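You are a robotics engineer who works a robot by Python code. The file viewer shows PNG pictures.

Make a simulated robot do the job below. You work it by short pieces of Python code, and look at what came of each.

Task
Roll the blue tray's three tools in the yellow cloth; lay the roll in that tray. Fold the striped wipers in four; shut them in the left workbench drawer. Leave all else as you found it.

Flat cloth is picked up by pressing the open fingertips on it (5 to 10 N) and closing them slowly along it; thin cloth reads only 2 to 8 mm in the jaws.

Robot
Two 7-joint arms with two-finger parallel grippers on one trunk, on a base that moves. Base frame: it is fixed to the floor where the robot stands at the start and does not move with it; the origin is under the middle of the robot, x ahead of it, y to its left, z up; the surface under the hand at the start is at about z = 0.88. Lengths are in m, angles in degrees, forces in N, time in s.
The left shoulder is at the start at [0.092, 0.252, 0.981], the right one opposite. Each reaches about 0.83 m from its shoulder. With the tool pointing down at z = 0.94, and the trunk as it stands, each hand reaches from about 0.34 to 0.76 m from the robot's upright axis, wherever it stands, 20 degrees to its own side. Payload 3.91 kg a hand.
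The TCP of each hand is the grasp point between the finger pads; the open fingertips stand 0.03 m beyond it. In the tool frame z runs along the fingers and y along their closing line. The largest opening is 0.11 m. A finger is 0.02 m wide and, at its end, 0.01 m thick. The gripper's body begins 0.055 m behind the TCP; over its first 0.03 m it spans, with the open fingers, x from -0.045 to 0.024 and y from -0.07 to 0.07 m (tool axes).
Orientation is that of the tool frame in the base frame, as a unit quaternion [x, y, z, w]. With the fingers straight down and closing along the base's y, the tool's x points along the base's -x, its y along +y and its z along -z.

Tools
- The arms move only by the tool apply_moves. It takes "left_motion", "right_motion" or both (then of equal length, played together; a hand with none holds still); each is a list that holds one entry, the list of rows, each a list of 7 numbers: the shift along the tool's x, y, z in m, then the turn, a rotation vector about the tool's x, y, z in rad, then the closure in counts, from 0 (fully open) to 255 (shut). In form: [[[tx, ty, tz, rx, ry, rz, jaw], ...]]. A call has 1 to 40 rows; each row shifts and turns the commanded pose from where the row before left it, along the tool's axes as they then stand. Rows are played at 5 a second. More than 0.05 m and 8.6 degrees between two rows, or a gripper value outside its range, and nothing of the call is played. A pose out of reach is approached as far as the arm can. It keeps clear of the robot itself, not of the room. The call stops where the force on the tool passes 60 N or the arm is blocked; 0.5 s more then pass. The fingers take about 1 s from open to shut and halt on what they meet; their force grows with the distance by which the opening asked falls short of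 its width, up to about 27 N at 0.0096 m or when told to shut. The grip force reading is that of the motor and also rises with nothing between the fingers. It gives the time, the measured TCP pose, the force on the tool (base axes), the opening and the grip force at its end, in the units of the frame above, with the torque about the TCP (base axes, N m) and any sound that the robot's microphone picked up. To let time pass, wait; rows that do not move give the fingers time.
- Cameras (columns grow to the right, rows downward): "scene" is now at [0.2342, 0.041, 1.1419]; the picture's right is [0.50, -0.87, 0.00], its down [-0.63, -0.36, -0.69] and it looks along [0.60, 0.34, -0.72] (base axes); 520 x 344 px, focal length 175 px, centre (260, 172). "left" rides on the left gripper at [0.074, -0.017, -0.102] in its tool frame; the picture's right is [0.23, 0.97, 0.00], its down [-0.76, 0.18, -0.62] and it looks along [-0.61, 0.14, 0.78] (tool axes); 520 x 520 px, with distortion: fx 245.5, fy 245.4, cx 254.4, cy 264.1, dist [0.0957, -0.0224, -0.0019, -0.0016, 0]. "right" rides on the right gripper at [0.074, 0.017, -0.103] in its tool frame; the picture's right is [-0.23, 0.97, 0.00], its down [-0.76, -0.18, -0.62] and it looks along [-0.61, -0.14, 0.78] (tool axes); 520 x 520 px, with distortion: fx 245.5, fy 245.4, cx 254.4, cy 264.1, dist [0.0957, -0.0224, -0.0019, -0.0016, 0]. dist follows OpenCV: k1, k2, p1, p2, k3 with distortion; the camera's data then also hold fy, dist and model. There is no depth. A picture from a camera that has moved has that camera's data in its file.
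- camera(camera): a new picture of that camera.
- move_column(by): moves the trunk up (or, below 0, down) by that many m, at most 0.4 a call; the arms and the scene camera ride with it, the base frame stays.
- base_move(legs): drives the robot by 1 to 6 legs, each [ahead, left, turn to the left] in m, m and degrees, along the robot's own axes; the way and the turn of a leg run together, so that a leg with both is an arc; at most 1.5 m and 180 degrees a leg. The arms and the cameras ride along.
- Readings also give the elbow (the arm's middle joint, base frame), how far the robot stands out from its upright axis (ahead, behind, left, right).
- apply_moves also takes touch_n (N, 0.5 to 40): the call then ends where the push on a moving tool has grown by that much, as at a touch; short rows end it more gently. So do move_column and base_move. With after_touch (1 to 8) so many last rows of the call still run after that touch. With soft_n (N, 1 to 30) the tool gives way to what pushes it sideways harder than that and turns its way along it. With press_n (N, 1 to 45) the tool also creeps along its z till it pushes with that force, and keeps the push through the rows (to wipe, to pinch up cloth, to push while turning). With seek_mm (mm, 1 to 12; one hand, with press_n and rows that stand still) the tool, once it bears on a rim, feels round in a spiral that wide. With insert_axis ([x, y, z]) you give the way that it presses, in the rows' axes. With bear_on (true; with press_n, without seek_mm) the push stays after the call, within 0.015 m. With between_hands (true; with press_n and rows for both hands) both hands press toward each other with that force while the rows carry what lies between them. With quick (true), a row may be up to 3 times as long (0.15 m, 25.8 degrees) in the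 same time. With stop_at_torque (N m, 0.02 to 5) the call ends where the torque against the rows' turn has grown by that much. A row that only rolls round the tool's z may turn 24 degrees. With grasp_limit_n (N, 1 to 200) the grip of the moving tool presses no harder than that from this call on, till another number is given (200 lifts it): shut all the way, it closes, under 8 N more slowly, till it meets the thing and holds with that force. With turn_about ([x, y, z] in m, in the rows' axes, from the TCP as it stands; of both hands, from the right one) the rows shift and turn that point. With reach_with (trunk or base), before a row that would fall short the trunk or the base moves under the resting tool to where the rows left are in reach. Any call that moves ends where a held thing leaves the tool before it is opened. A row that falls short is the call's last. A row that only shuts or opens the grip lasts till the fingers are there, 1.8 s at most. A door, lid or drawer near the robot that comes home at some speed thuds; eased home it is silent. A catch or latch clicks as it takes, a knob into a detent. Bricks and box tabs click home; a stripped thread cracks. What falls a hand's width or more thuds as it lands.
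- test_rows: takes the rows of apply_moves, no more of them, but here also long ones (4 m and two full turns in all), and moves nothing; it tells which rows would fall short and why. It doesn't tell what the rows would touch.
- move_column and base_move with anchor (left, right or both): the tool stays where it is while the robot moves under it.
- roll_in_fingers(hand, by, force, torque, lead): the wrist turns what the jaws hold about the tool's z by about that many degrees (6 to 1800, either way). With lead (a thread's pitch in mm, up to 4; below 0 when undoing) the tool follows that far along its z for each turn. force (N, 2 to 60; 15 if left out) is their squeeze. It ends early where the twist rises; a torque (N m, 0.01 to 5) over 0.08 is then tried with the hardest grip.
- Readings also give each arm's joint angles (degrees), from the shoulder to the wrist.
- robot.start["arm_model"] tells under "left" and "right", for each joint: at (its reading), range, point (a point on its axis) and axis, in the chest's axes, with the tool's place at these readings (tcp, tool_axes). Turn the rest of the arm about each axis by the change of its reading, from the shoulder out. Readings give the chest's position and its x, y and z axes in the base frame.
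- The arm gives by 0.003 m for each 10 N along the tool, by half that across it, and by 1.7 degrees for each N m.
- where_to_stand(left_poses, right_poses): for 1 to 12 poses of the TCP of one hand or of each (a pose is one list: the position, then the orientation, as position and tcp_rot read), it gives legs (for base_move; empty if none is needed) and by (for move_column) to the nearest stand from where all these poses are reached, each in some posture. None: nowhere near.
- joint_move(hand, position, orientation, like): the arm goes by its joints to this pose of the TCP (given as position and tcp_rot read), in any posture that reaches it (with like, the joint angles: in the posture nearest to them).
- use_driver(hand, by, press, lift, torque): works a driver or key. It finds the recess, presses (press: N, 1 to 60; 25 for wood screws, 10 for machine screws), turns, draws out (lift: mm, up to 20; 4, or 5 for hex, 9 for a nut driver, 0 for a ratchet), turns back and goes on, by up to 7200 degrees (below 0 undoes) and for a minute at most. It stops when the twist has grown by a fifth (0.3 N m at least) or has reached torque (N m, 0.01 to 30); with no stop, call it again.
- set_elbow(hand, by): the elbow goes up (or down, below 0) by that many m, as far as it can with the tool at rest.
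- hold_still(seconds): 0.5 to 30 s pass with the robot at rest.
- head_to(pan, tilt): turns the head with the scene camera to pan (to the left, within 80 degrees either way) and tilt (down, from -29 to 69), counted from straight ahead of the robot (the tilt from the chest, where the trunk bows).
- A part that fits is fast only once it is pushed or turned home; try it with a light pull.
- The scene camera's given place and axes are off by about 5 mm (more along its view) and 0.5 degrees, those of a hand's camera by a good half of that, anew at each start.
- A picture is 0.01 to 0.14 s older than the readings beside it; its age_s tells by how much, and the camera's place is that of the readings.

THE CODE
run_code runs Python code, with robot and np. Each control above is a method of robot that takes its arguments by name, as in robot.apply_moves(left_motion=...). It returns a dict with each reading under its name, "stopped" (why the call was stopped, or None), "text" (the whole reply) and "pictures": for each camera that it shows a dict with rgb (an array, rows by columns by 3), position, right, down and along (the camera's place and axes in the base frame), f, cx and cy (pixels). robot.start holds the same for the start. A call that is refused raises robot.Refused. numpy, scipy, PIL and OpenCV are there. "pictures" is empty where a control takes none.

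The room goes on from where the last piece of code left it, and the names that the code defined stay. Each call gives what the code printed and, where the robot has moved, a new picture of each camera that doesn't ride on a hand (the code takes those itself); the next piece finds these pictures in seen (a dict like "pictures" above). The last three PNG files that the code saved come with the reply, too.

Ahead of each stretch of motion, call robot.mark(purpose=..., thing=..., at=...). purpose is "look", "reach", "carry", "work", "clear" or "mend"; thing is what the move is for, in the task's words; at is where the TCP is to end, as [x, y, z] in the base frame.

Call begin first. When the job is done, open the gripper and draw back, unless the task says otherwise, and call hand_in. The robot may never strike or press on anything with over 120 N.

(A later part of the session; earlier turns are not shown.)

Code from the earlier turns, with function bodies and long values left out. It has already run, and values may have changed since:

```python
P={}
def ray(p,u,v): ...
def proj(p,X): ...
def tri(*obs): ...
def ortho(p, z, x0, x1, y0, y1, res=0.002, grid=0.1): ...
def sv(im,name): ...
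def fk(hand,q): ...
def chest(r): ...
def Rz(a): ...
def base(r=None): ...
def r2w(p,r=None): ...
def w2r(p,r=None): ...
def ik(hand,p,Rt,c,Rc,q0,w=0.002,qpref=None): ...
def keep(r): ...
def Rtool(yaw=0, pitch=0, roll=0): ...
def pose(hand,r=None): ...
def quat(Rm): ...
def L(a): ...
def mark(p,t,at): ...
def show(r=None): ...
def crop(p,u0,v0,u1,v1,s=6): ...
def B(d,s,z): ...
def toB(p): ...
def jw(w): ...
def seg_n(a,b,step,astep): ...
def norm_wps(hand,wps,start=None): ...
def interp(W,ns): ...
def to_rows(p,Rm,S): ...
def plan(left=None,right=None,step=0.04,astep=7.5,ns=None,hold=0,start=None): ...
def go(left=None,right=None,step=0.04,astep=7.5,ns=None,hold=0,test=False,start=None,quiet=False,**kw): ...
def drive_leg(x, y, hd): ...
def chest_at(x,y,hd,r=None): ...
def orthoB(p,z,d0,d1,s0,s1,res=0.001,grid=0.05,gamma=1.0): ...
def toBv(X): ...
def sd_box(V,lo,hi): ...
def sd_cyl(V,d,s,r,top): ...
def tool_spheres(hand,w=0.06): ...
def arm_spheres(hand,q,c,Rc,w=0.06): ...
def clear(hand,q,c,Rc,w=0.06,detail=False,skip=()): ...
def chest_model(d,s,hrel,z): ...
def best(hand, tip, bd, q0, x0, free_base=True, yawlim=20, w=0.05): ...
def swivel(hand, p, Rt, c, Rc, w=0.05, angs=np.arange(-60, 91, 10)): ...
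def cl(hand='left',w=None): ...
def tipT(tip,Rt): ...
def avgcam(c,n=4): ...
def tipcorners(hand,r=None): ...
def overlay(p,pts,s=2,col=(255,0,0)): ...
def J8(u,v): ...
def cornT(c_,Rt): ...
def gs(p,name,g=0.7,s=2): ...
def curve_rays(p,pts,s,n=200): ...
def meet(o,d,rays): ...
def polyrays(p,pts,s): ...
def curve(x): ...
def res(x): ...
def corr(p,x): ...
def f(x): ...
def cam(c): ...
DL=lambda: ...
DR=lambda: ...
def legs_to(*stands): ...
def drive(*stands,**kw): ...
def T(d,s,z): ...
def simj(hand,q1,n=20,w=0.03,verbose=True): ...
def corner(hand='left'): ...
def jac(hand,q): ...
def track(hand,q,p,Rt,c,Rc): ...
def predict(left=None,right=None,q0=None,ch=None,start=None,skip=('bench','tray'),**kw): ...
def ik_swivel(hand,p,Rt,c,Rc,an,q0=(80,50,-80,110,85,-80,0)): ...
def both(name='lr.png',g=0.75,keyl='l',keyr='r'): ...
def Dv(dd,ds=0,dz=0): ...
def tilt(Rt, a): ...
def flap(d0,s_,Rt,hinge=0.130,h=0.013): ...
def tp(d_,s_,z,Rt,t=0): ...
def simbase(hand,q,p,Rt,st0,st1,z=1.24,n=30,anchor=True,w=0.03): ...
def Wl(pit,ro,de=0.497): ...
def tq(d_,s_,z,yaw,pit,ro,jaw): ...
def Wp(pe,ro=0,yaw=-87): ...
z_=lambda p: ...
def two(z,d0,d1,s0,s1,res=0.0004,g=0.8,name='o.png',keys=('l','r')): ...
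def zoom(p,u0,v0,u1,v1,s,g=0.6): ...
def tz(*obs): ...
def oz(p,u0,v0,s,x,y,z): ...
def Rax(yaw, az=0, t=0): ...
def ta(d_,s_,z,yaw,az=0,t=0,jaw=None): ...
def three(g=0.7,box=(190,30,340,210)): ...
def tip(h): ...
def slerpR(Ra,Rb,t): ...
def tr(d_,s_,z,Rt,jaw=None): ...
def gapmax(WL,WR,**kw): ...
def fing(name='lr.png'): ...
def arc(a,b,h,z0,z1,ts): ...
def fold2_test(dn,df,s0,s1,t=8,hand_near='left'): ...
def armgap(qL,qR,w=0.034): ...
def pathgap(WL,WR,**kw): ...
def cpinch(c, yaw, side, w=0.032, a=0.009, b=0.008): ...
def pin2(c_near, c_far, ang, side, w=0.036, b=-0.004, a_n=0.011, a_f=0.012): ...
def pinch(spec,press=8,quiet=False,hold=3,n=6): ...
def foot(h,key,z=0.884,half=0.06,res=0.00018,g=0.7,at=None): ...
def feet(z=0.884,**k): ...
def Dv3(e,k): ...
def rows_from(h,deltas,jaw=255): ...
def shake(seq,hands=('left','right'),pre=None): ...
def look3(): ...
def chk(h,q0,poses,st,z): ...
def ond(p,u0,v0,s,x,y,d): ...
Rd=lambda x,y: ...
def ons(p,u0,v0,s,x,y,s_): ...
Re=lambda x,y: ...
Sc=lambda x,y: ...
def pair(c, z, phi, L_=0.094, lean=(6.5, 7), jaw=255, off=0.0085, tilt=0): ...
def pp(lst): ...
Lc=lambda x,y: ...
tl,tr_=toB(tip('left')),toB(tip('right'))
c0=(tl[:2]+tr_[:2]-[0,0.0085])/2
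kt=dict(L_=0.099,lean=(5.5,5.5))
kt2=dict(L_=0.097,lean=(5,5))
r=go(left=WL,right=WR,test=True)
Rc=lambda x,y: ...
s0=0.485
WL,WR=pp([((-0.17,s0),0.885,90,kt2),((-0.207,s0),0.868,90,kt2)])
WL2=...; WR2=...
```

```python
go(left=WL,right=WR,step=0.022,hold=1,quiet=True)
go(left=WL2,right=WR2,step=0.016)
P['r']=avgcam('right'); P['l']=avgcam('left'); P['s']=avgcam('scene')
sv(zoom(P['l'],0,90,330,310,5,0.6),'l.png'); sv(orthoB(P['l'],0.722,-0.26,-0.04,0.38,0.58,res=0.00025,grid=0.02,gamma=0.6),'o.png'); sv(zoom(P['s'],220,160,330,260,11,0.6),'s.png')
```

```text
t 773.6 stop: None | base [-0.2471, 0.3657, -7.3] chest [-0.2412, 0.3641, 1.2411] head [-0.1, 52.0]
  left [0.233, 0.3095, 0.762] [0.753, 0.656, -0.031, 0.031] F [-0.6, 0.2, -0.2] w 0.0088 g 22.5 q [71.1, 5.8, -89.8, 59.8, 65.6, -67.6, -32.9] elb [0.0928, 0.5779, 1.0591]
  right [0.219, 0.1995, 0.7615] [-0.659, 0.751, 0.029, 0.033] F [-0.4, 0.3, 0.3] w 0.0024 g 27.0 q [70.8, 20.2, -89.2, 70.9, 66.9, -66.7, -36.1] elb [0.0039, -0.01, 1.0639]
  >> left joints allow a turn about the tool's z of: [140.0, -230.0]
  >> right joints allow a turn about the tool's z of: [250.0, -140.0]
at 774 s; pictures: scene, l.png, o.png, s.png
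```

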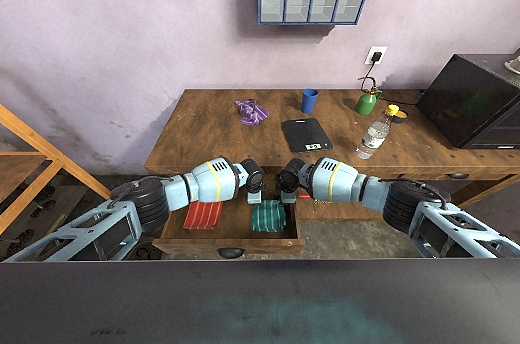

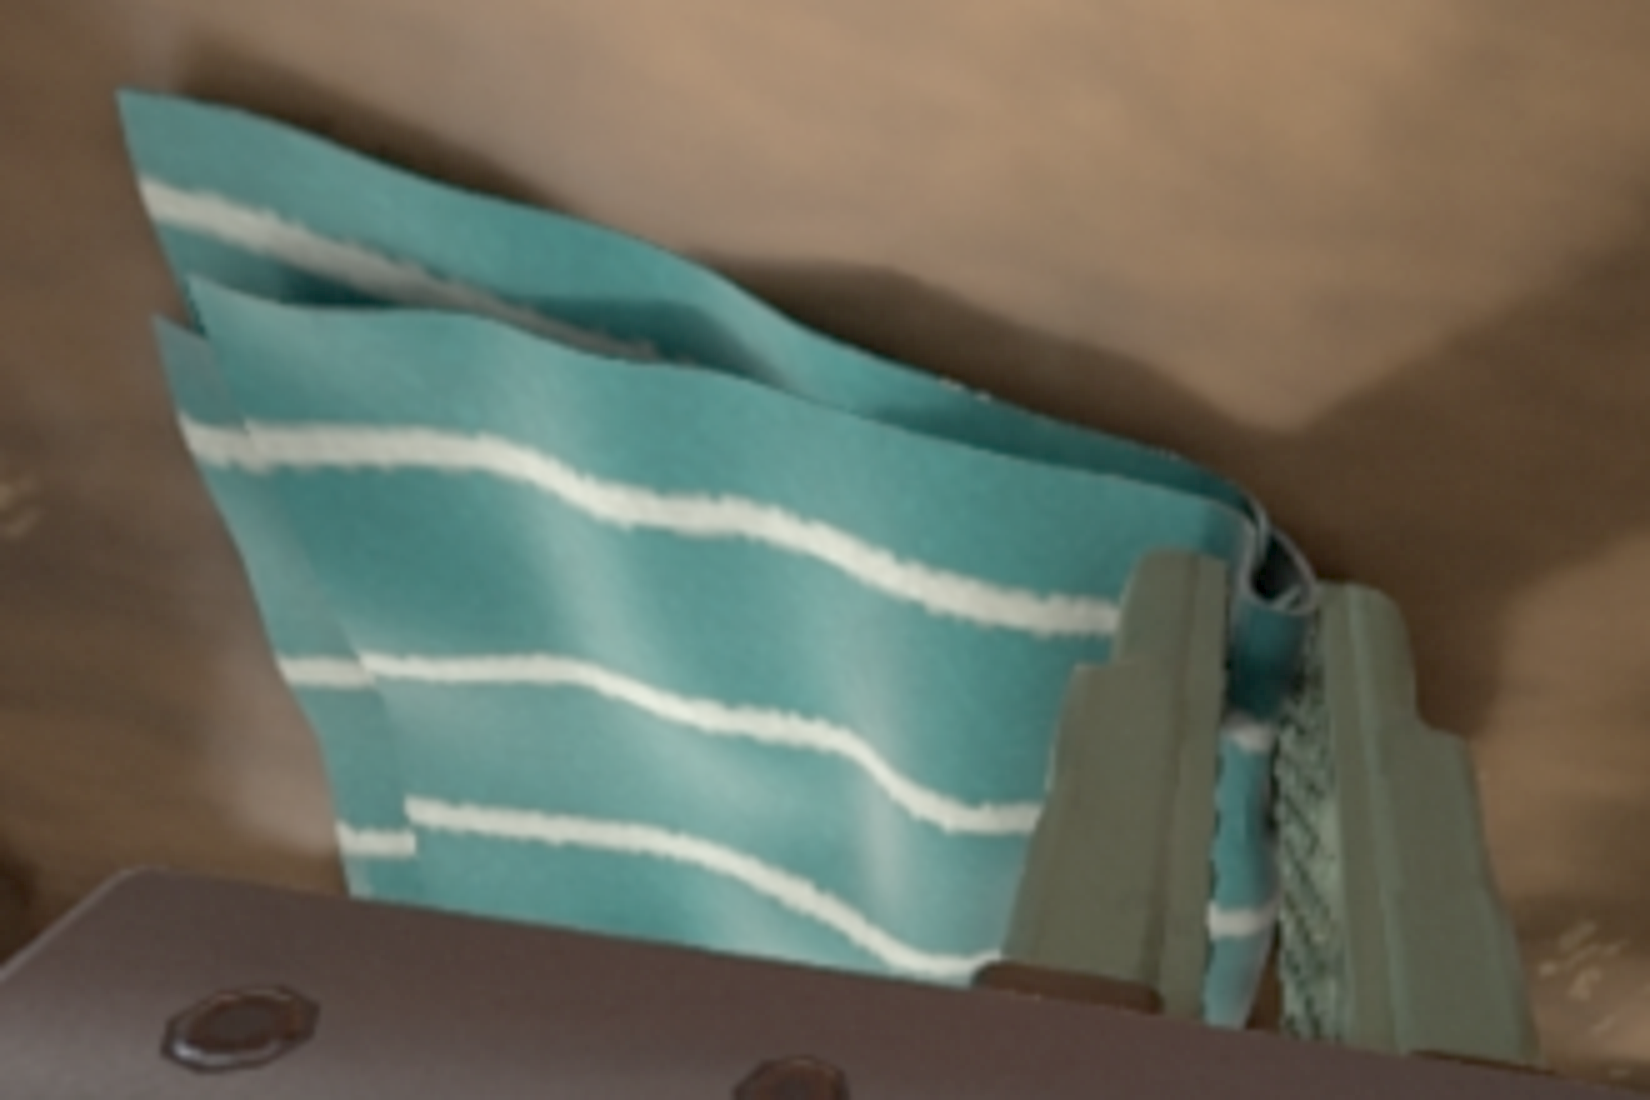

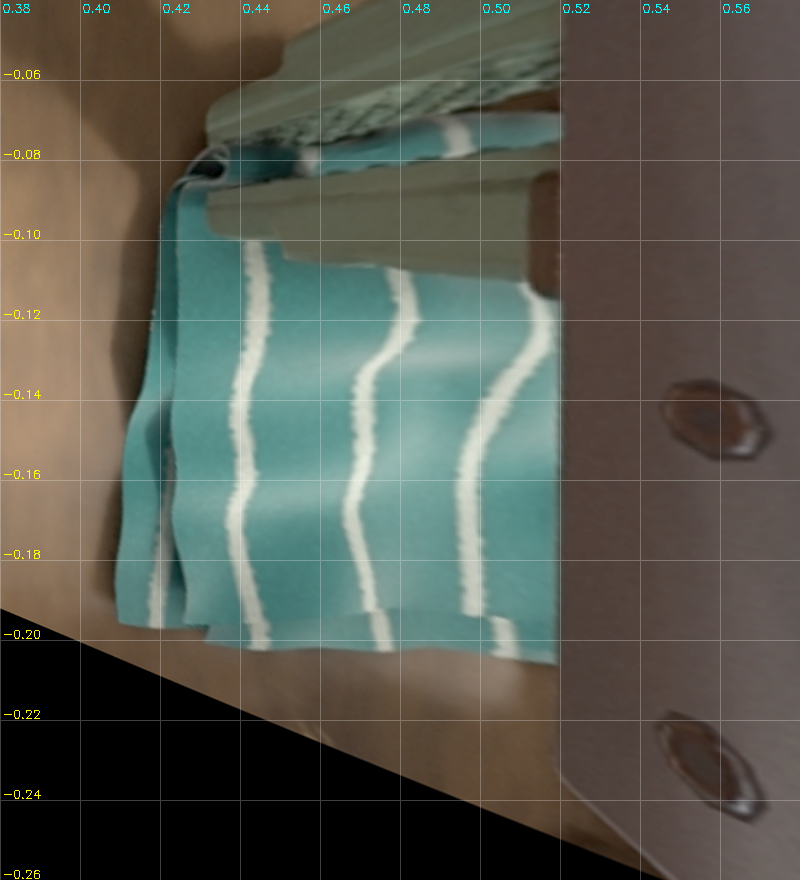

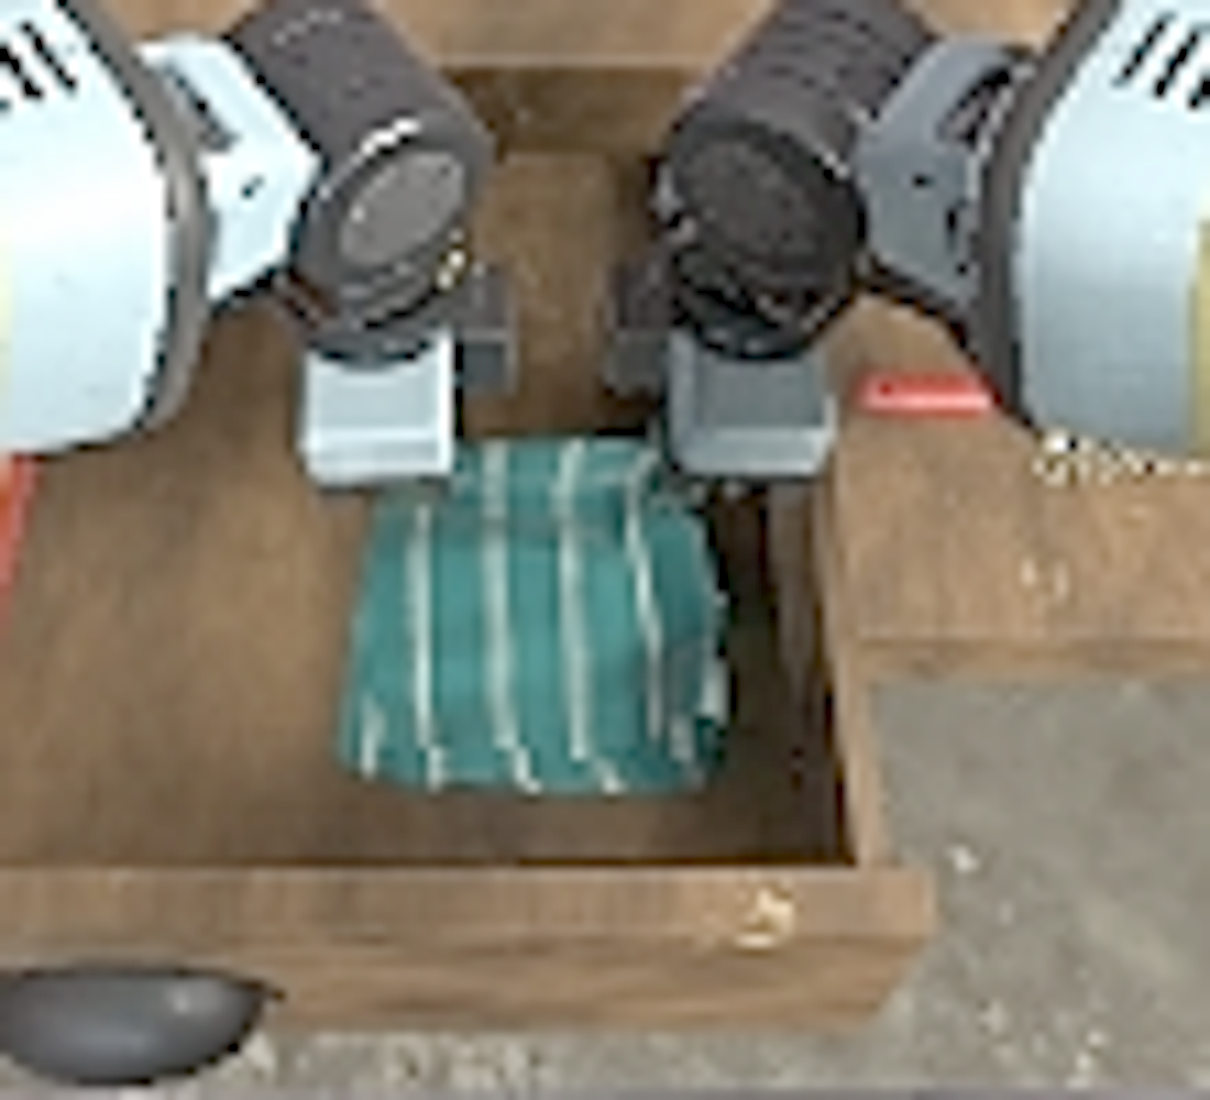

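```python
mark('clear','teal striped wiper',pair((-0.12,0.46),0.96,90)[1][0])
k2=dict(kt2,jaw=jw(0.026))
WL,WR=pp([((-0.079,s0),0.734,90,k2)]); go(left=WL,right=WR,ns=[2],hold=1,quiet=True)
k3=dict(kt2,jaw=jw(0.03),L_=0.125)
WL,WR=pp([((-0.080,s0),0.77,90,k2),((-0.11,s0-0.012),0.84,90,k3)]); go(left=WL,right=WR,step=0.025)
P['r']=avgcam('right'); P['l']=avgcam('left'); P['s']=avgcam('scene')
sv(np.hstack([orthoB(P[c],0.724,-0.25,0.0,0.37,0.60,res=0.0003,grid=0.05,gamma=0.6) for c in 'lr']),'o.png'); both(g=0.6); sv(zoom(P['s'],170,160,330,260,9,0.6),'s.png')
```

```text
t 776.3 stop: None | base [-0.2471, 0.3657, -7.3] chest [-0.2408, 0.364, 1.2408] head [-0.1, 52.0]
  left [0.2104, 0.3397, 0.8697] [0.748, 0.662, -0.033, 0.029] F [-0.7, -0.1, -0.5] w 0.0287 g 0.0 q [79.6, 18.1, -88.3, 86.6, 69.6, -78.5, -20.1] elb [0.1181, 0.646, 1.1071]
  right [0.1928, 0.202, 0.87] [-0.658, 0.752, 0.026, 0.03] F [-0.2, -0.1, 0.0] w 0.0292 g 0.1 q [78.6, 28.2, -86.8, 92.8, 69.8, -78.5, -24.9] elb [0.0061, -0.0551, 1.1099]
  >> left joints allow a turn about the tool's z of: [150.0, -230.0]
  >> right joints allow a turn about the tool's z of: [240.0, -150.0]
at 776 s; pictures: scene, o.png, lr.png, s.png
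```

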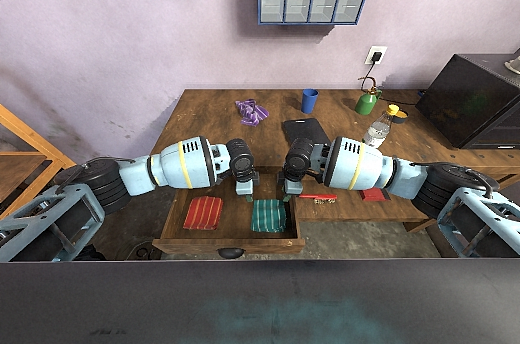

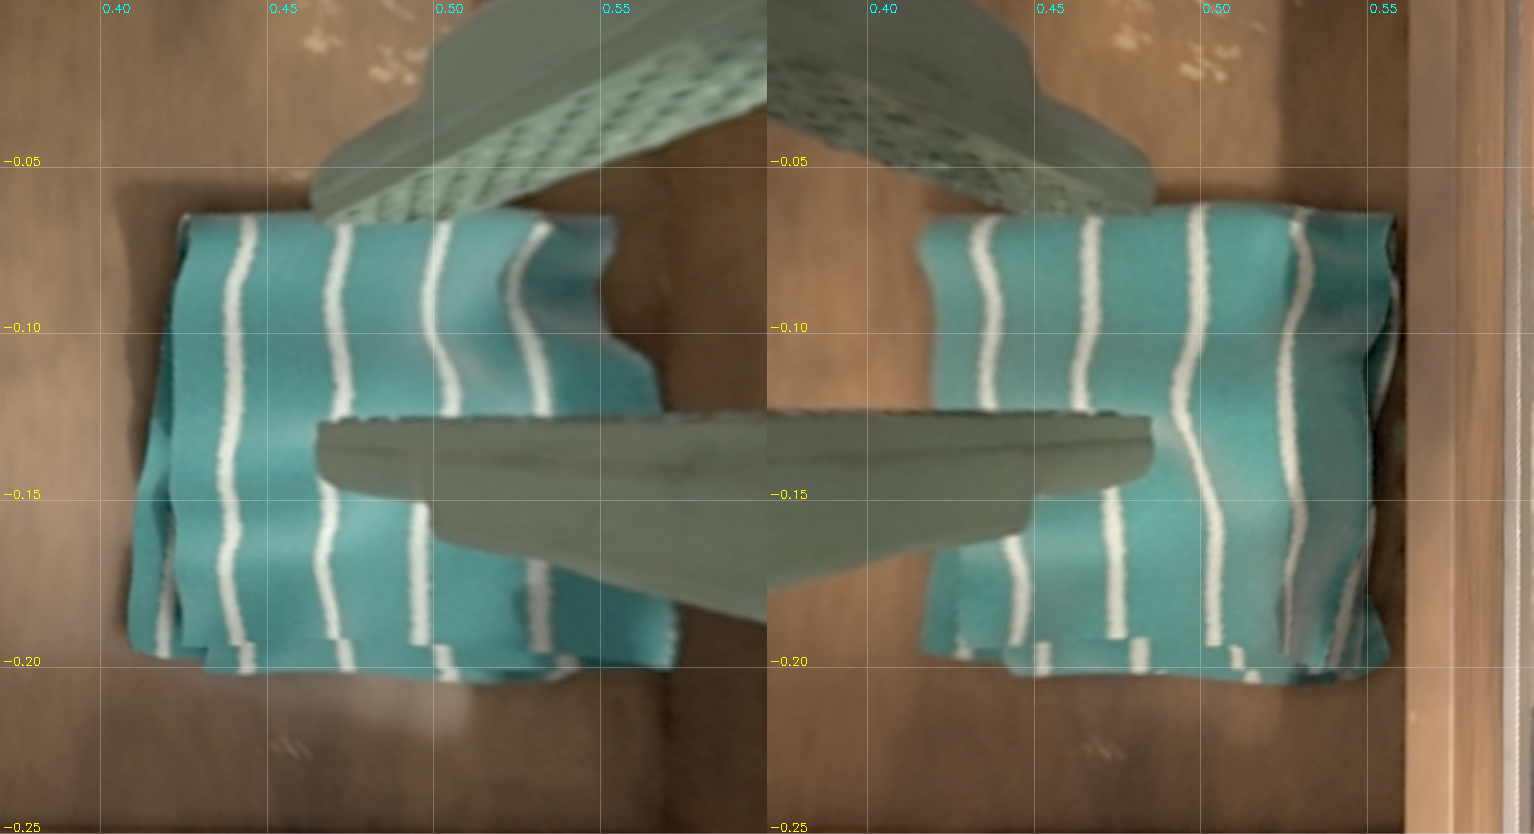

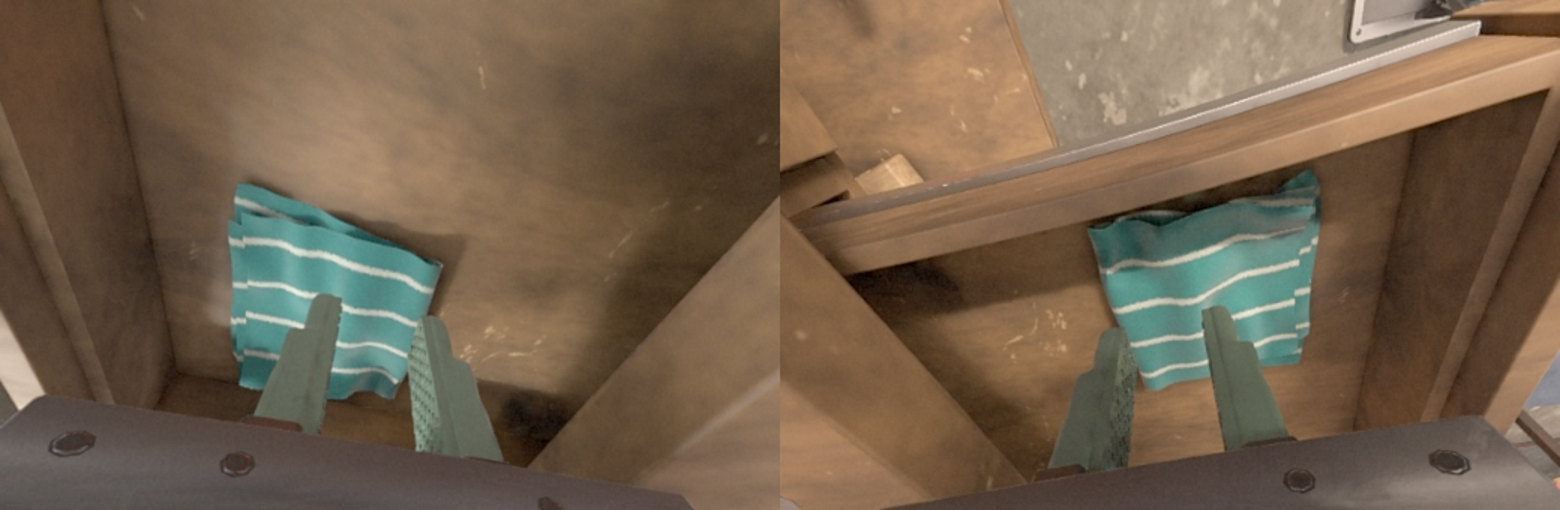

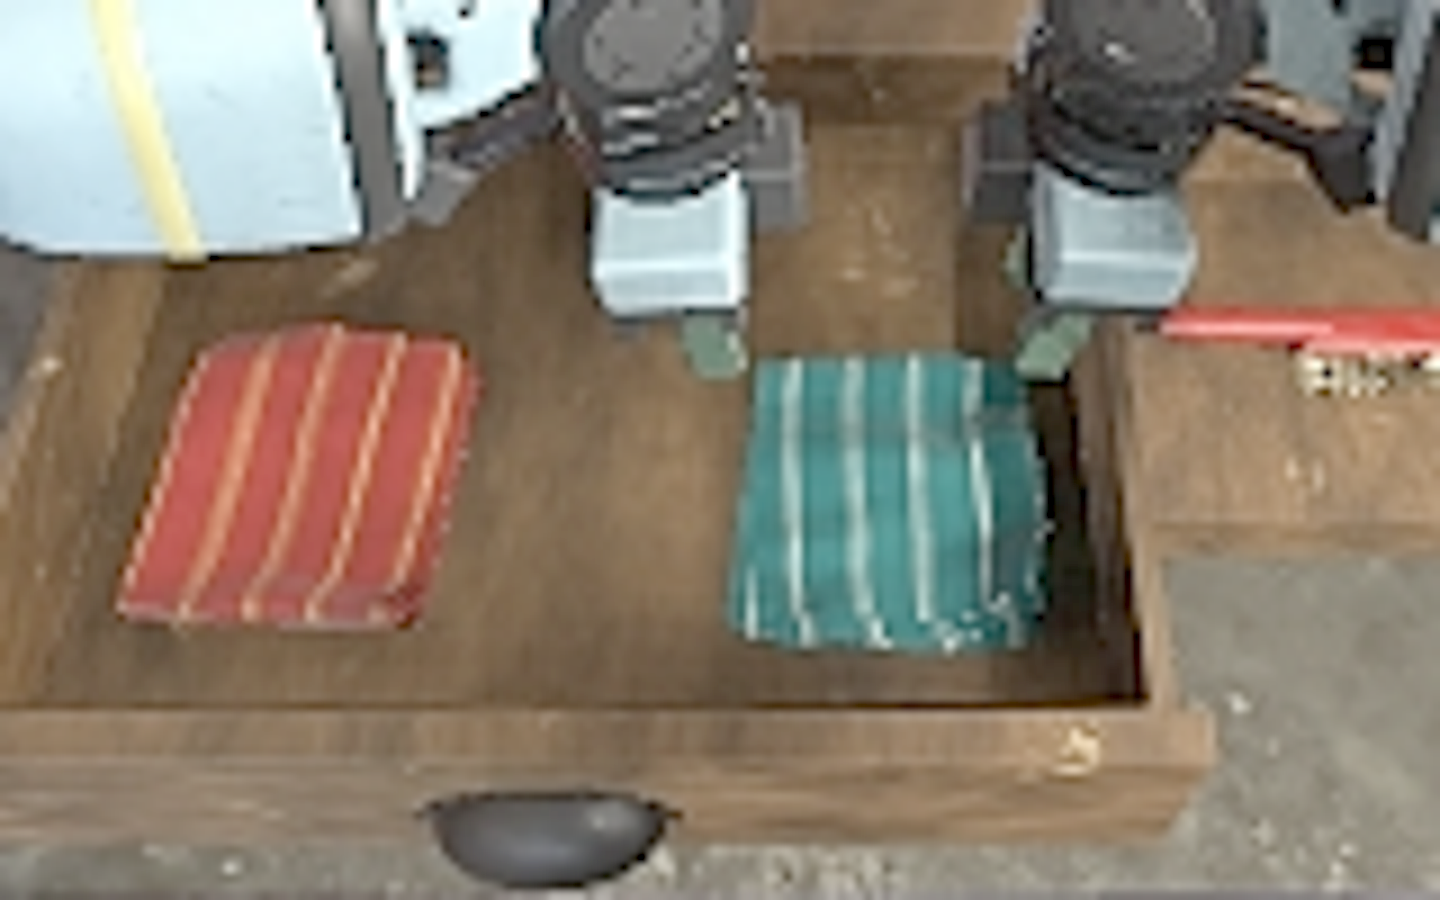

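```python
j=jw(0.05)
mark('work','teal striped wiper',ta(-0.155,0.543,0.724,90)[0])
go(right=[ta(-0.15,0.543,0.79,90,180,1,jaw=j),ta(-0.155,0.543,0.745,90,jaw=j)],step=0.025,quiet=True)
r=go(right=[ta(-0.155,0.543,0.716,90,jaw=j)],step=0.004,touch_n=6); print(toB(tip('right')))
robot.hold_still(seconds=0.6)
go(right=[ta(-0.155,0.543,0.77,90,jaw=j),ta(-0.11,0.535,0.85,90,180,3,jaw=jw(0.03))],step=0.03,quiet=True)
P['r']=avgcam('right'); P['l']=avgcam('left')
sv(np.hstack([orthoB(P[c],0.724,-0.25,0.0,0.37,0.60,res=0.0003,grid=0.05,gamma=0.6) for c in 'lr']),'o.png'); both(g=0.6)
```

```text
t 779.9 stop: stopped in row 8 (right hand): the force on the tool changed by as much as was asked; the commanded pose now lies on the row's line, as far along as the tool got | base [-0.2471, 0.3657, -7.3] chest [-0.2415, 0.3642, 1.2413] head [-0.1, 52.0]
  left [0.2101, 0.3394, 0.8699] [0.748, 0.662, -0.033, 0.029] F [-0.4, -0.3, -0.5] w 0.0287 g 0.1 q [79.5, 17.9, -88.3, 86.4, 69.6, -78.4, -20.2] elb [0.1169, 0.6451, 1.107]
  right [0.1482, 0.2111, 0.7532] [-0.661, 0.75, 0.002, 0.001] F [-0.3, 0.2, 1.2] w 0.0502 g 0.0 q [68.8, 23.7, -94.2, 86.1, 58.7, -71.1, -21.6] elb [-0.011, -0.0281, 1.057]
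  >> right joints allow a turn about the tool's z of: [240.0, -160.0]
  >> stopped in row 8 (right hand): the force on the tool changed by as much as was asked; the commanded pose now lies on the row's line, as far along as the tool got
  !! right off by [0.0003 0.0004 0.0072]
[-0.1548  0.5424  0.7232]
at 782 s; pictures: scene, o.png, lr.png
```

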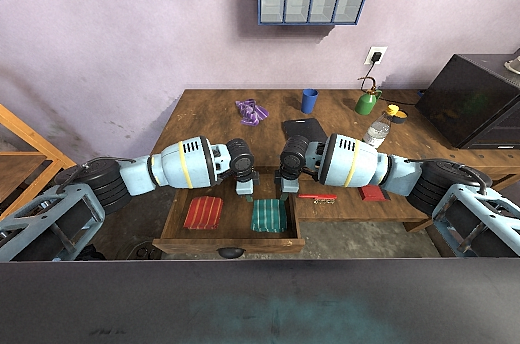

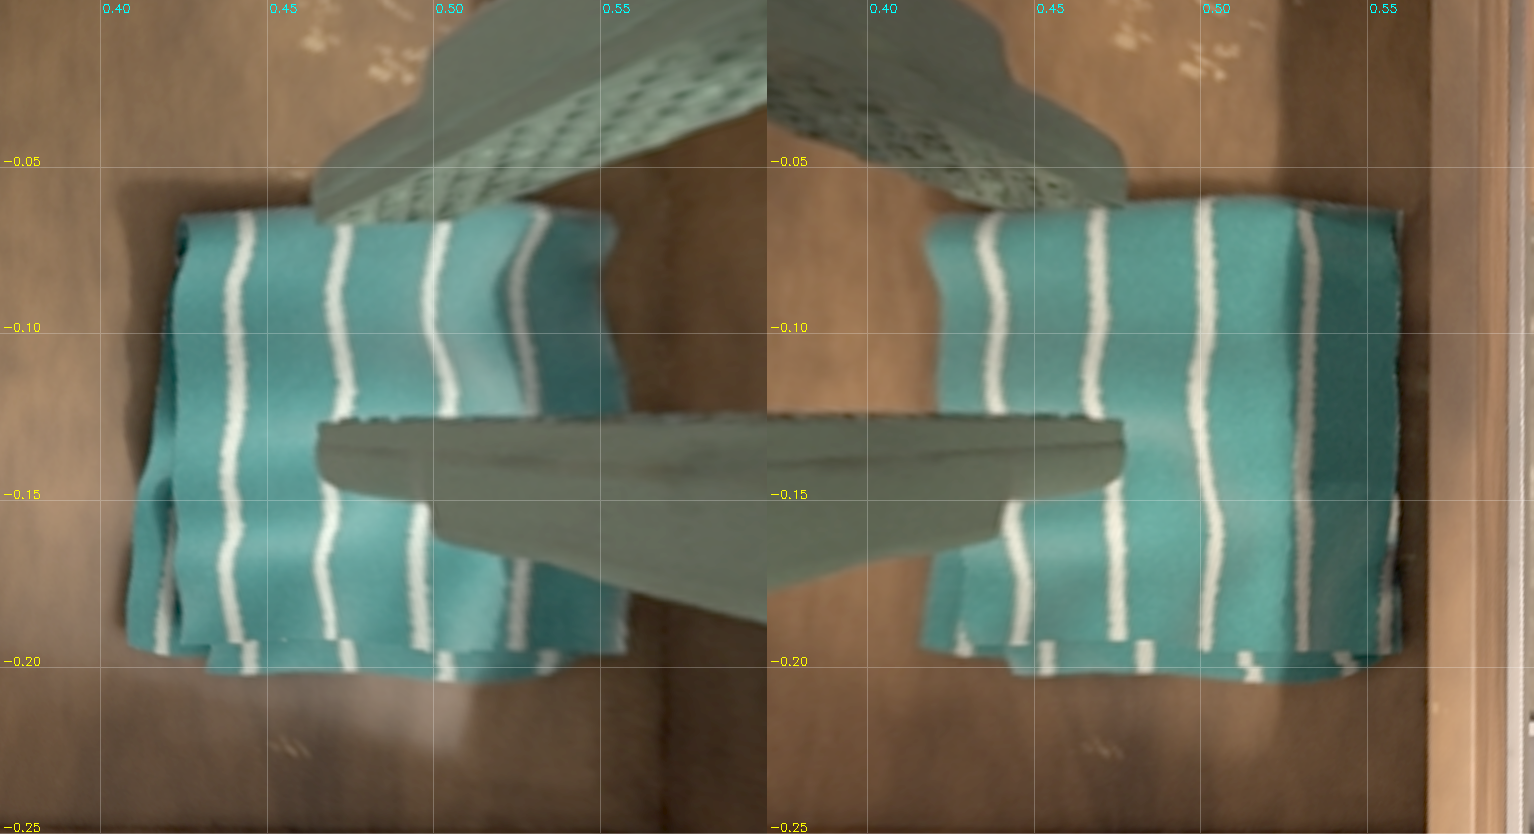

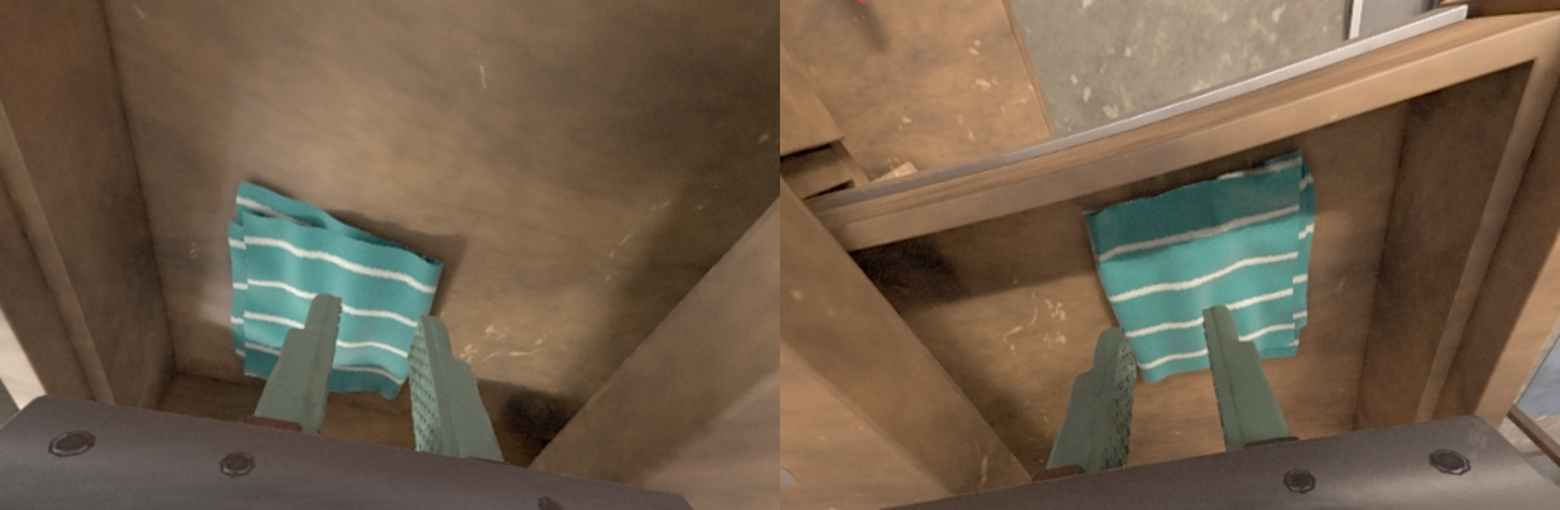

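```python
j=jw(0.034)
WL=[ta(-0.11,0.38,0.93,-90,0,8,jaw=j),ta(-0.11,0.28,1.04,-90,0,20,jaw=j)]
WR=[ta(-0.07,0.54,0.94,130,110,6,jaw=j),ta(0.04,0.565,0.975,200,115,14,jaw=j)]
predict(WL,WR); print(pathgap(WL,WR)); r=go(left=WL,right=WR,test=True)
if 'every row' in r['text']:
    mark('reach','purple striped wiper',B(0.29,0.375,0.91))
    go(left=WL,right=WR,quiet=True); drive((-0.335,0.25,0))
    print(toB(tip('left')),toB(tip('right')))
    P['r']=avgcam('right'); sv(zoom(P['r'],0,0,520,320,3,0.7),'r.png'); sv(orthoB(P['r'],0.883,0.22,0.46,0.30,0.54,res=0.00025,grid=0.02,gamma=0.7),'o.png')
```

```text
pred left q [ 89.  47. -70. 107.  94. -85. -32.] elb [-0.297 -0.033  1.187] clear (0.407, {}) err 0.0 limit (30, 6) minj6 79
  pred right q [  97.   24.  -88.   74.   79.  -75. -149.] elb [-0.228  0.803  1.204] clear (0.161, {}) err 0.0 limit (23, 7) minj6 75
(0.045, 0)
16 rows: every row is in reach
t 788.5 stop: None | base [0.0075, 0.5159, -8.3] chest [0.0139, 0.5187, 1.2418] head [-0.1, 52.0]
  left [0.4842, 0.6253, 1.0684] [0.744, 0.646, -0.131, 0.116] F [-0.5, 0.0, -0.5] w 0.0348 g 0.0 q [88.2, 46.7, -69.1, 106.7, 93.5, -85.2, -31.8] elb [0.341, 0.951, 1.184]
  right [0.5853, 0.3096, 1.0037] [0.987, 0.103, 0.12, -0.025] F [-0.2, 0.4, -0.7] w 0.033 g 0.1 q [95.8, 24.2, -86.8, 74.1, 77.8, -75.6, -149.5] elb [0.2921, 0.1141, 1.2]
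  base [-0.3338  0.2586  0.    ] -0.9
[0.1247 0.0986 1.0402] [0.2725 0.3851 0.9746]
at 789 s; pictures: scene, r.png, o.png
```

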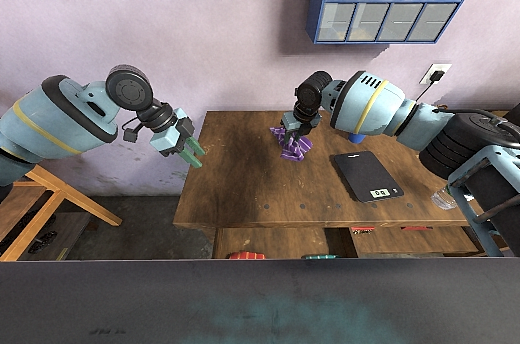

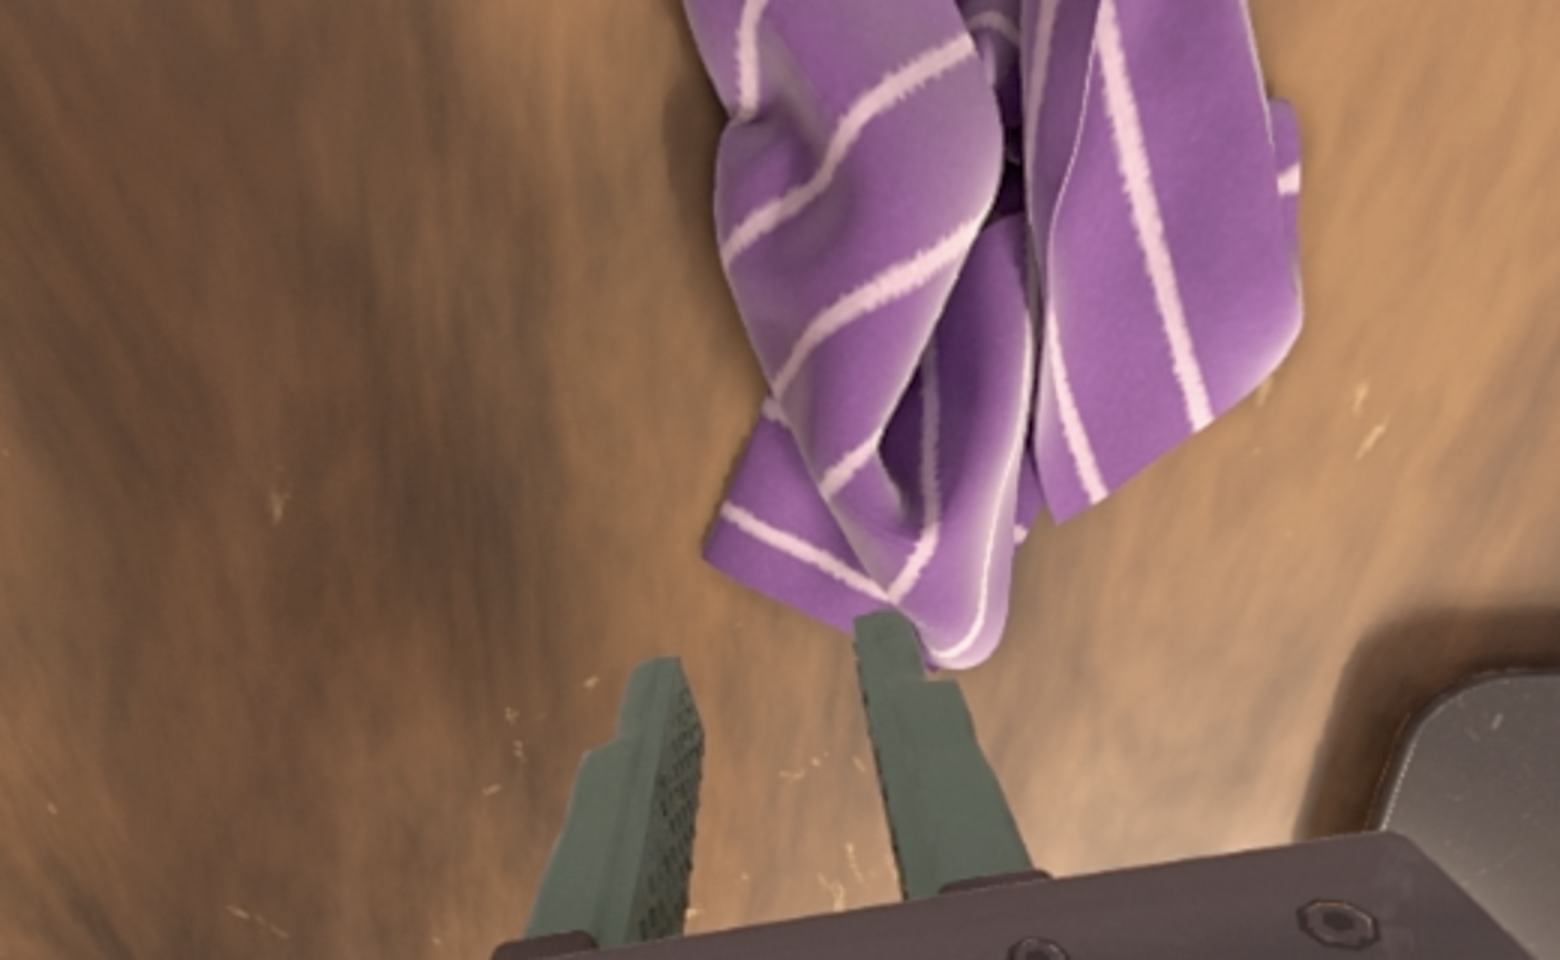

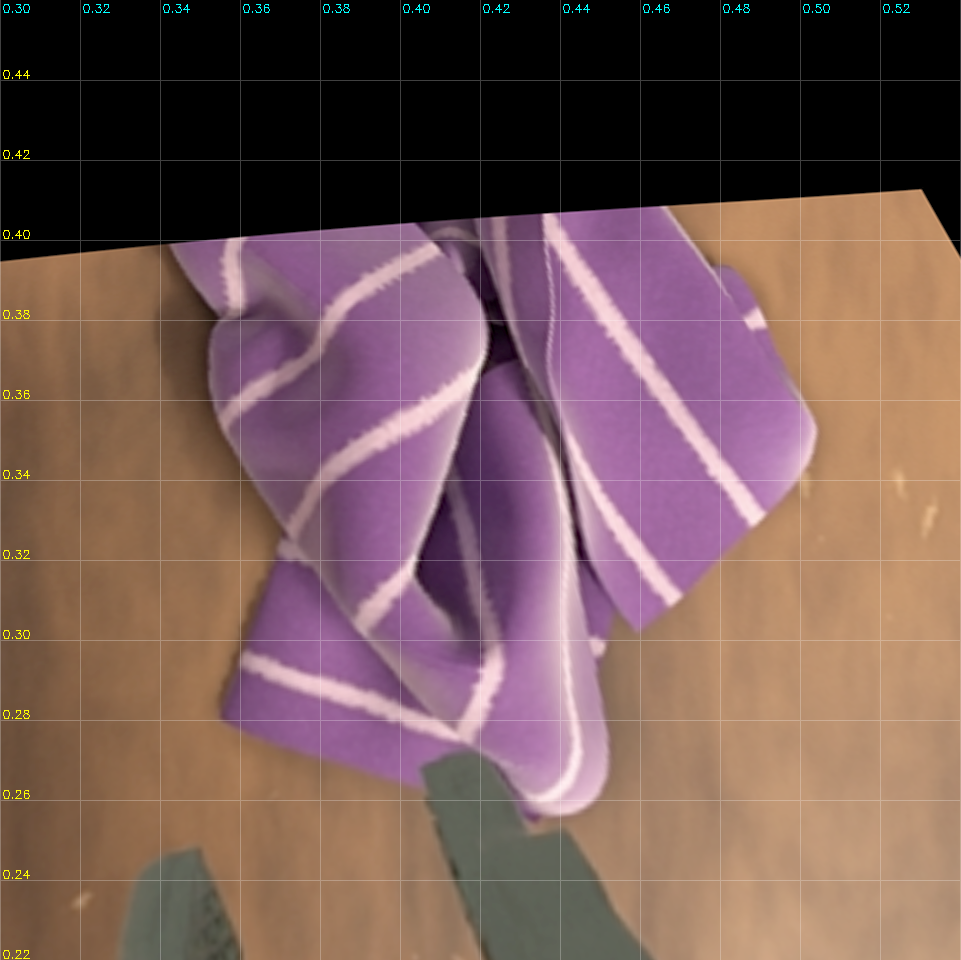

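```python
j=jw(0.030); c_=(0.2865,0.378)
W=[ta(0.283,0.378,0.93,190,100,6,jaw=j),ta(*c_,0.905,190,100,3,jaw=j)]
predict(right=W+[ta(*c_,0.878,190,100,3,jaw=j)]); r=go(right=W,test=True)
if 'every row' in r['text']:
    go(right=W); P['r']=avgcam('right'); sv(np.hstack([foot('right','r',0.882,g=0.7)[:660,:660],zoom(P['r'],175,110,340,275,4,0.7)]),'o.png')
```

```text
pred right q [  89.    8.  -89.   44.   80.  -77. -154.] elb [0.013 0.53  1.159] clear (0.133, {}) err 0.0001 limit (18, 7) minj6 77
3 rows: every row is in reach
t 789.8 stop: None | base [0.0076, 0.516, -8.3] chest [0.0132, 0.5186, 1.242] head [-0.1, 52.0]
  left [0.4838, 0.6251, 1.0688] [0.744, 0.645, -0.13, 0.116] F [-0.7, -0.1, -0.5] w 0.0348 g 0.2 q [88.2, 46.7, -69.1, 106.7, 93.5, -85.2, -31.8] elb [0.3412, 0.9511, 1.185]
  right [0.6049, 0.3164, 0.9352] [0.999, 0.02, 0.025, -0.001] F [-0.1, 0.0, -0.5] w 0.0299 g 0.1 q [91.1, 9.9, -87.7, 46.9, 80.1, -79.6, -152.8] elb [0.316, 0.1931, 1.1709]
  >> right joints allow a turn about the tool's z of: [330.0, -20.0]
at 790 s; pictures: scene, o.png
```

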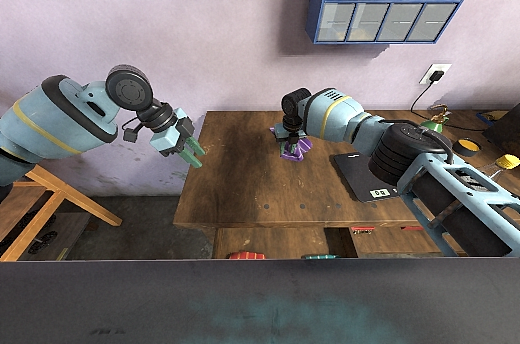

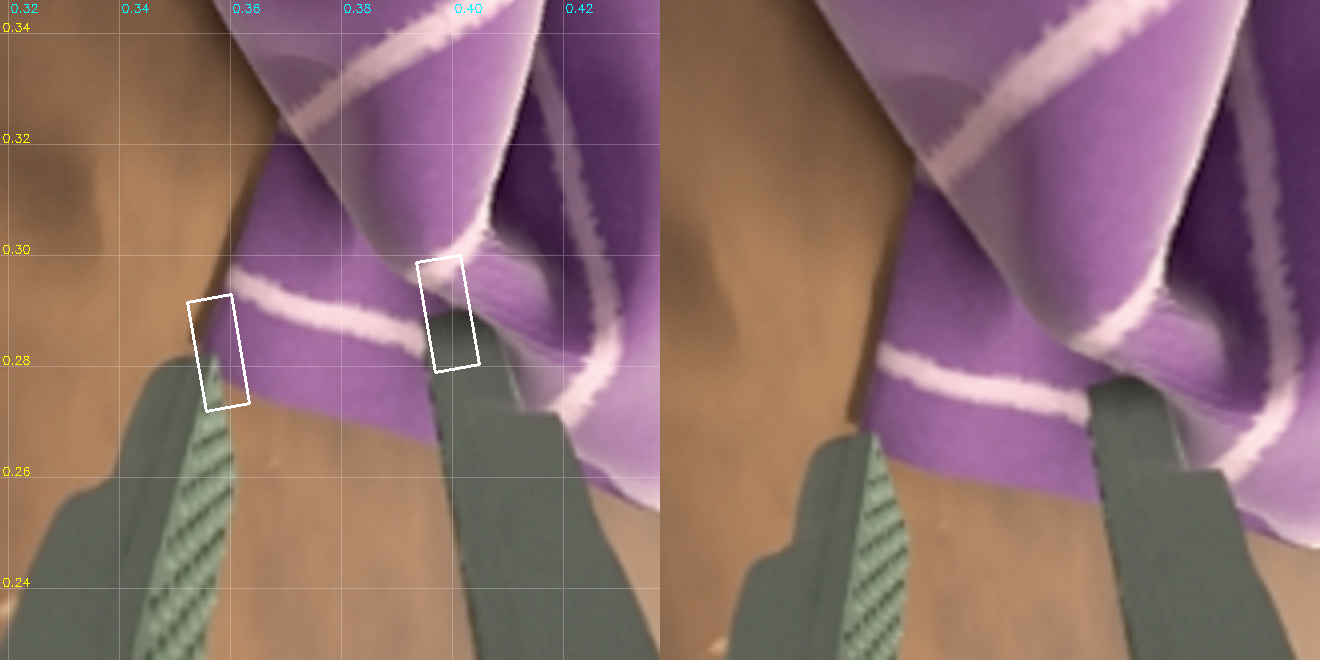

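```python
go(right=[ta(0.2825,0.3795,0.886,178,88,2,jaw=j)],quiet=True)
r=pinch({'right':Dv(0,0.002,0)},press=8,n=8)
P['r']=cam('right'); sv(zoom(P['r'],150,110,370,300,4,0.7),'r.png')
```

```text
t 795.0 stop: None | base [0.0076, 0.516, -8.3] chest [0.0127, 0.5188, 1.2421] head [-0.1, 52.0]
  left [0.4836, 0.6254, 1.0689] [0.744, 0.645, -0.13, 0.116] F [-0.3, 0.1, -0.5] w 0.0348 g 0.0 q [88.2, 46.7, -69.1, 106.7, 93.5, -85.2, -31.8] elb [0.3412, 0.9511, 1.185]
  right [0.6026, 0.3155, 0.9113] [0.997, -0.079, 0.022, 0.004] F [0.3, -0.5, 8.8] w 0.002 g 26.4 q [88.8, 8.4, -87.4, 44.1, 78.1, -78.5, -142.6] elb [0.315, 0.2018, 1.1581]
  >> right joints allow a turn about the tool's z of: [320.0, -30.0]
  !! right off by [ 0.0001  0.001  -0.0051]
at 795 s; pictures: scene, r.png
```

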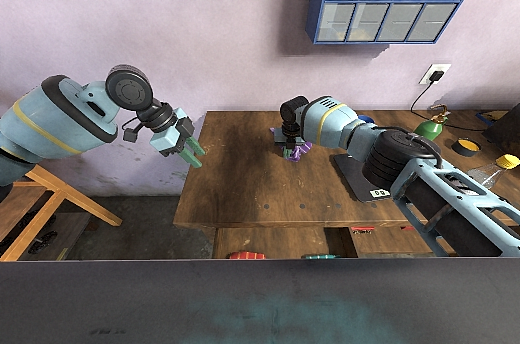

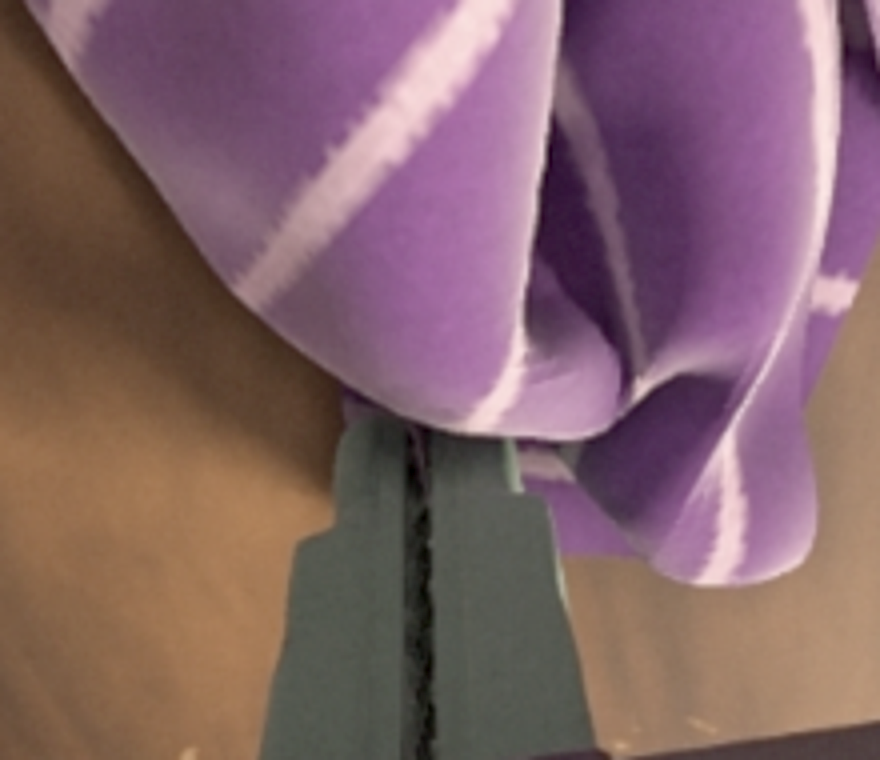

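```python
WR=[ta(0.275,0.372,0.90,172,88,3,jaw=255),ta(0.25,0.35,0.98,135,88,8,jaw=255),ta(0.22,0.32,1.10,80,95,18,jaw=255),ta(0.20,0.29,1.21,35,100,28,jaw=255),ta(0.19,0.27,1.29,0,90,35,jaw=255)]
predict(right=WR,astep=8.4); r=go(right=WR,astep=8.4,test=True)
if 'every row' in r['text']:
    mark('work','purple striped wiper',WR[-1][0])
    go(right=WR,astep=8.4,hold=3)
    P['s']=avgcam('scene'); P['l']=cam('left'); P['r']=cam('right'); sv(zoom(P['s'],190,40,350,220,7,0.6),'s.png'); sv(np.hstack([zoom(P['l'],20,0,500,340,2,0.6),zoom(P['r'],20,0,500,340,2,0.7)]),'lr.png')
```

```text
pred right q [ 114.    8.  -63.   88.   64. -110.   69.] elb [0.011 0.533 1.317] clear (0.158, {}) err 0.0 limit (5, 6) minj6 80
24 rows: every row is in reach
t 800.5 stop: None | base [0.0076, 0.516, -8.3] chest [0.0137, 0.5187, 1.2417] head [-0.1, 52.0]
  left [0.4841, 0.6252, 1.0686] [0.743, 0.646, -0.13, 0.116] F [-0.7, 0.2, -0.5] w 0.0348 g 0.0 q [88.2, 46.7, -69.0, 106.7, 93.5, -85.3, -31.8] elb [0.3411, 0.9508, 1.184]
  right [0.5104, 0.4362, 1.3111] [0.064, 0.952, -0.018, 0.298] F [0.1, -0.1, -0.6] w 0.002 g 27.1 q [121.3, 11.7, -72.6, 88.3, 73.2, -102.4, 72.0] elb [0.3011, 0.183, 1.35]
  >> right joints allow a turn about the tool's z of: [100.0, -240.0]
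  !! right off by [ 0.0021 -0.0027 -0.0035]
at 802 s; pictures: scene, s.png, lr.png
```

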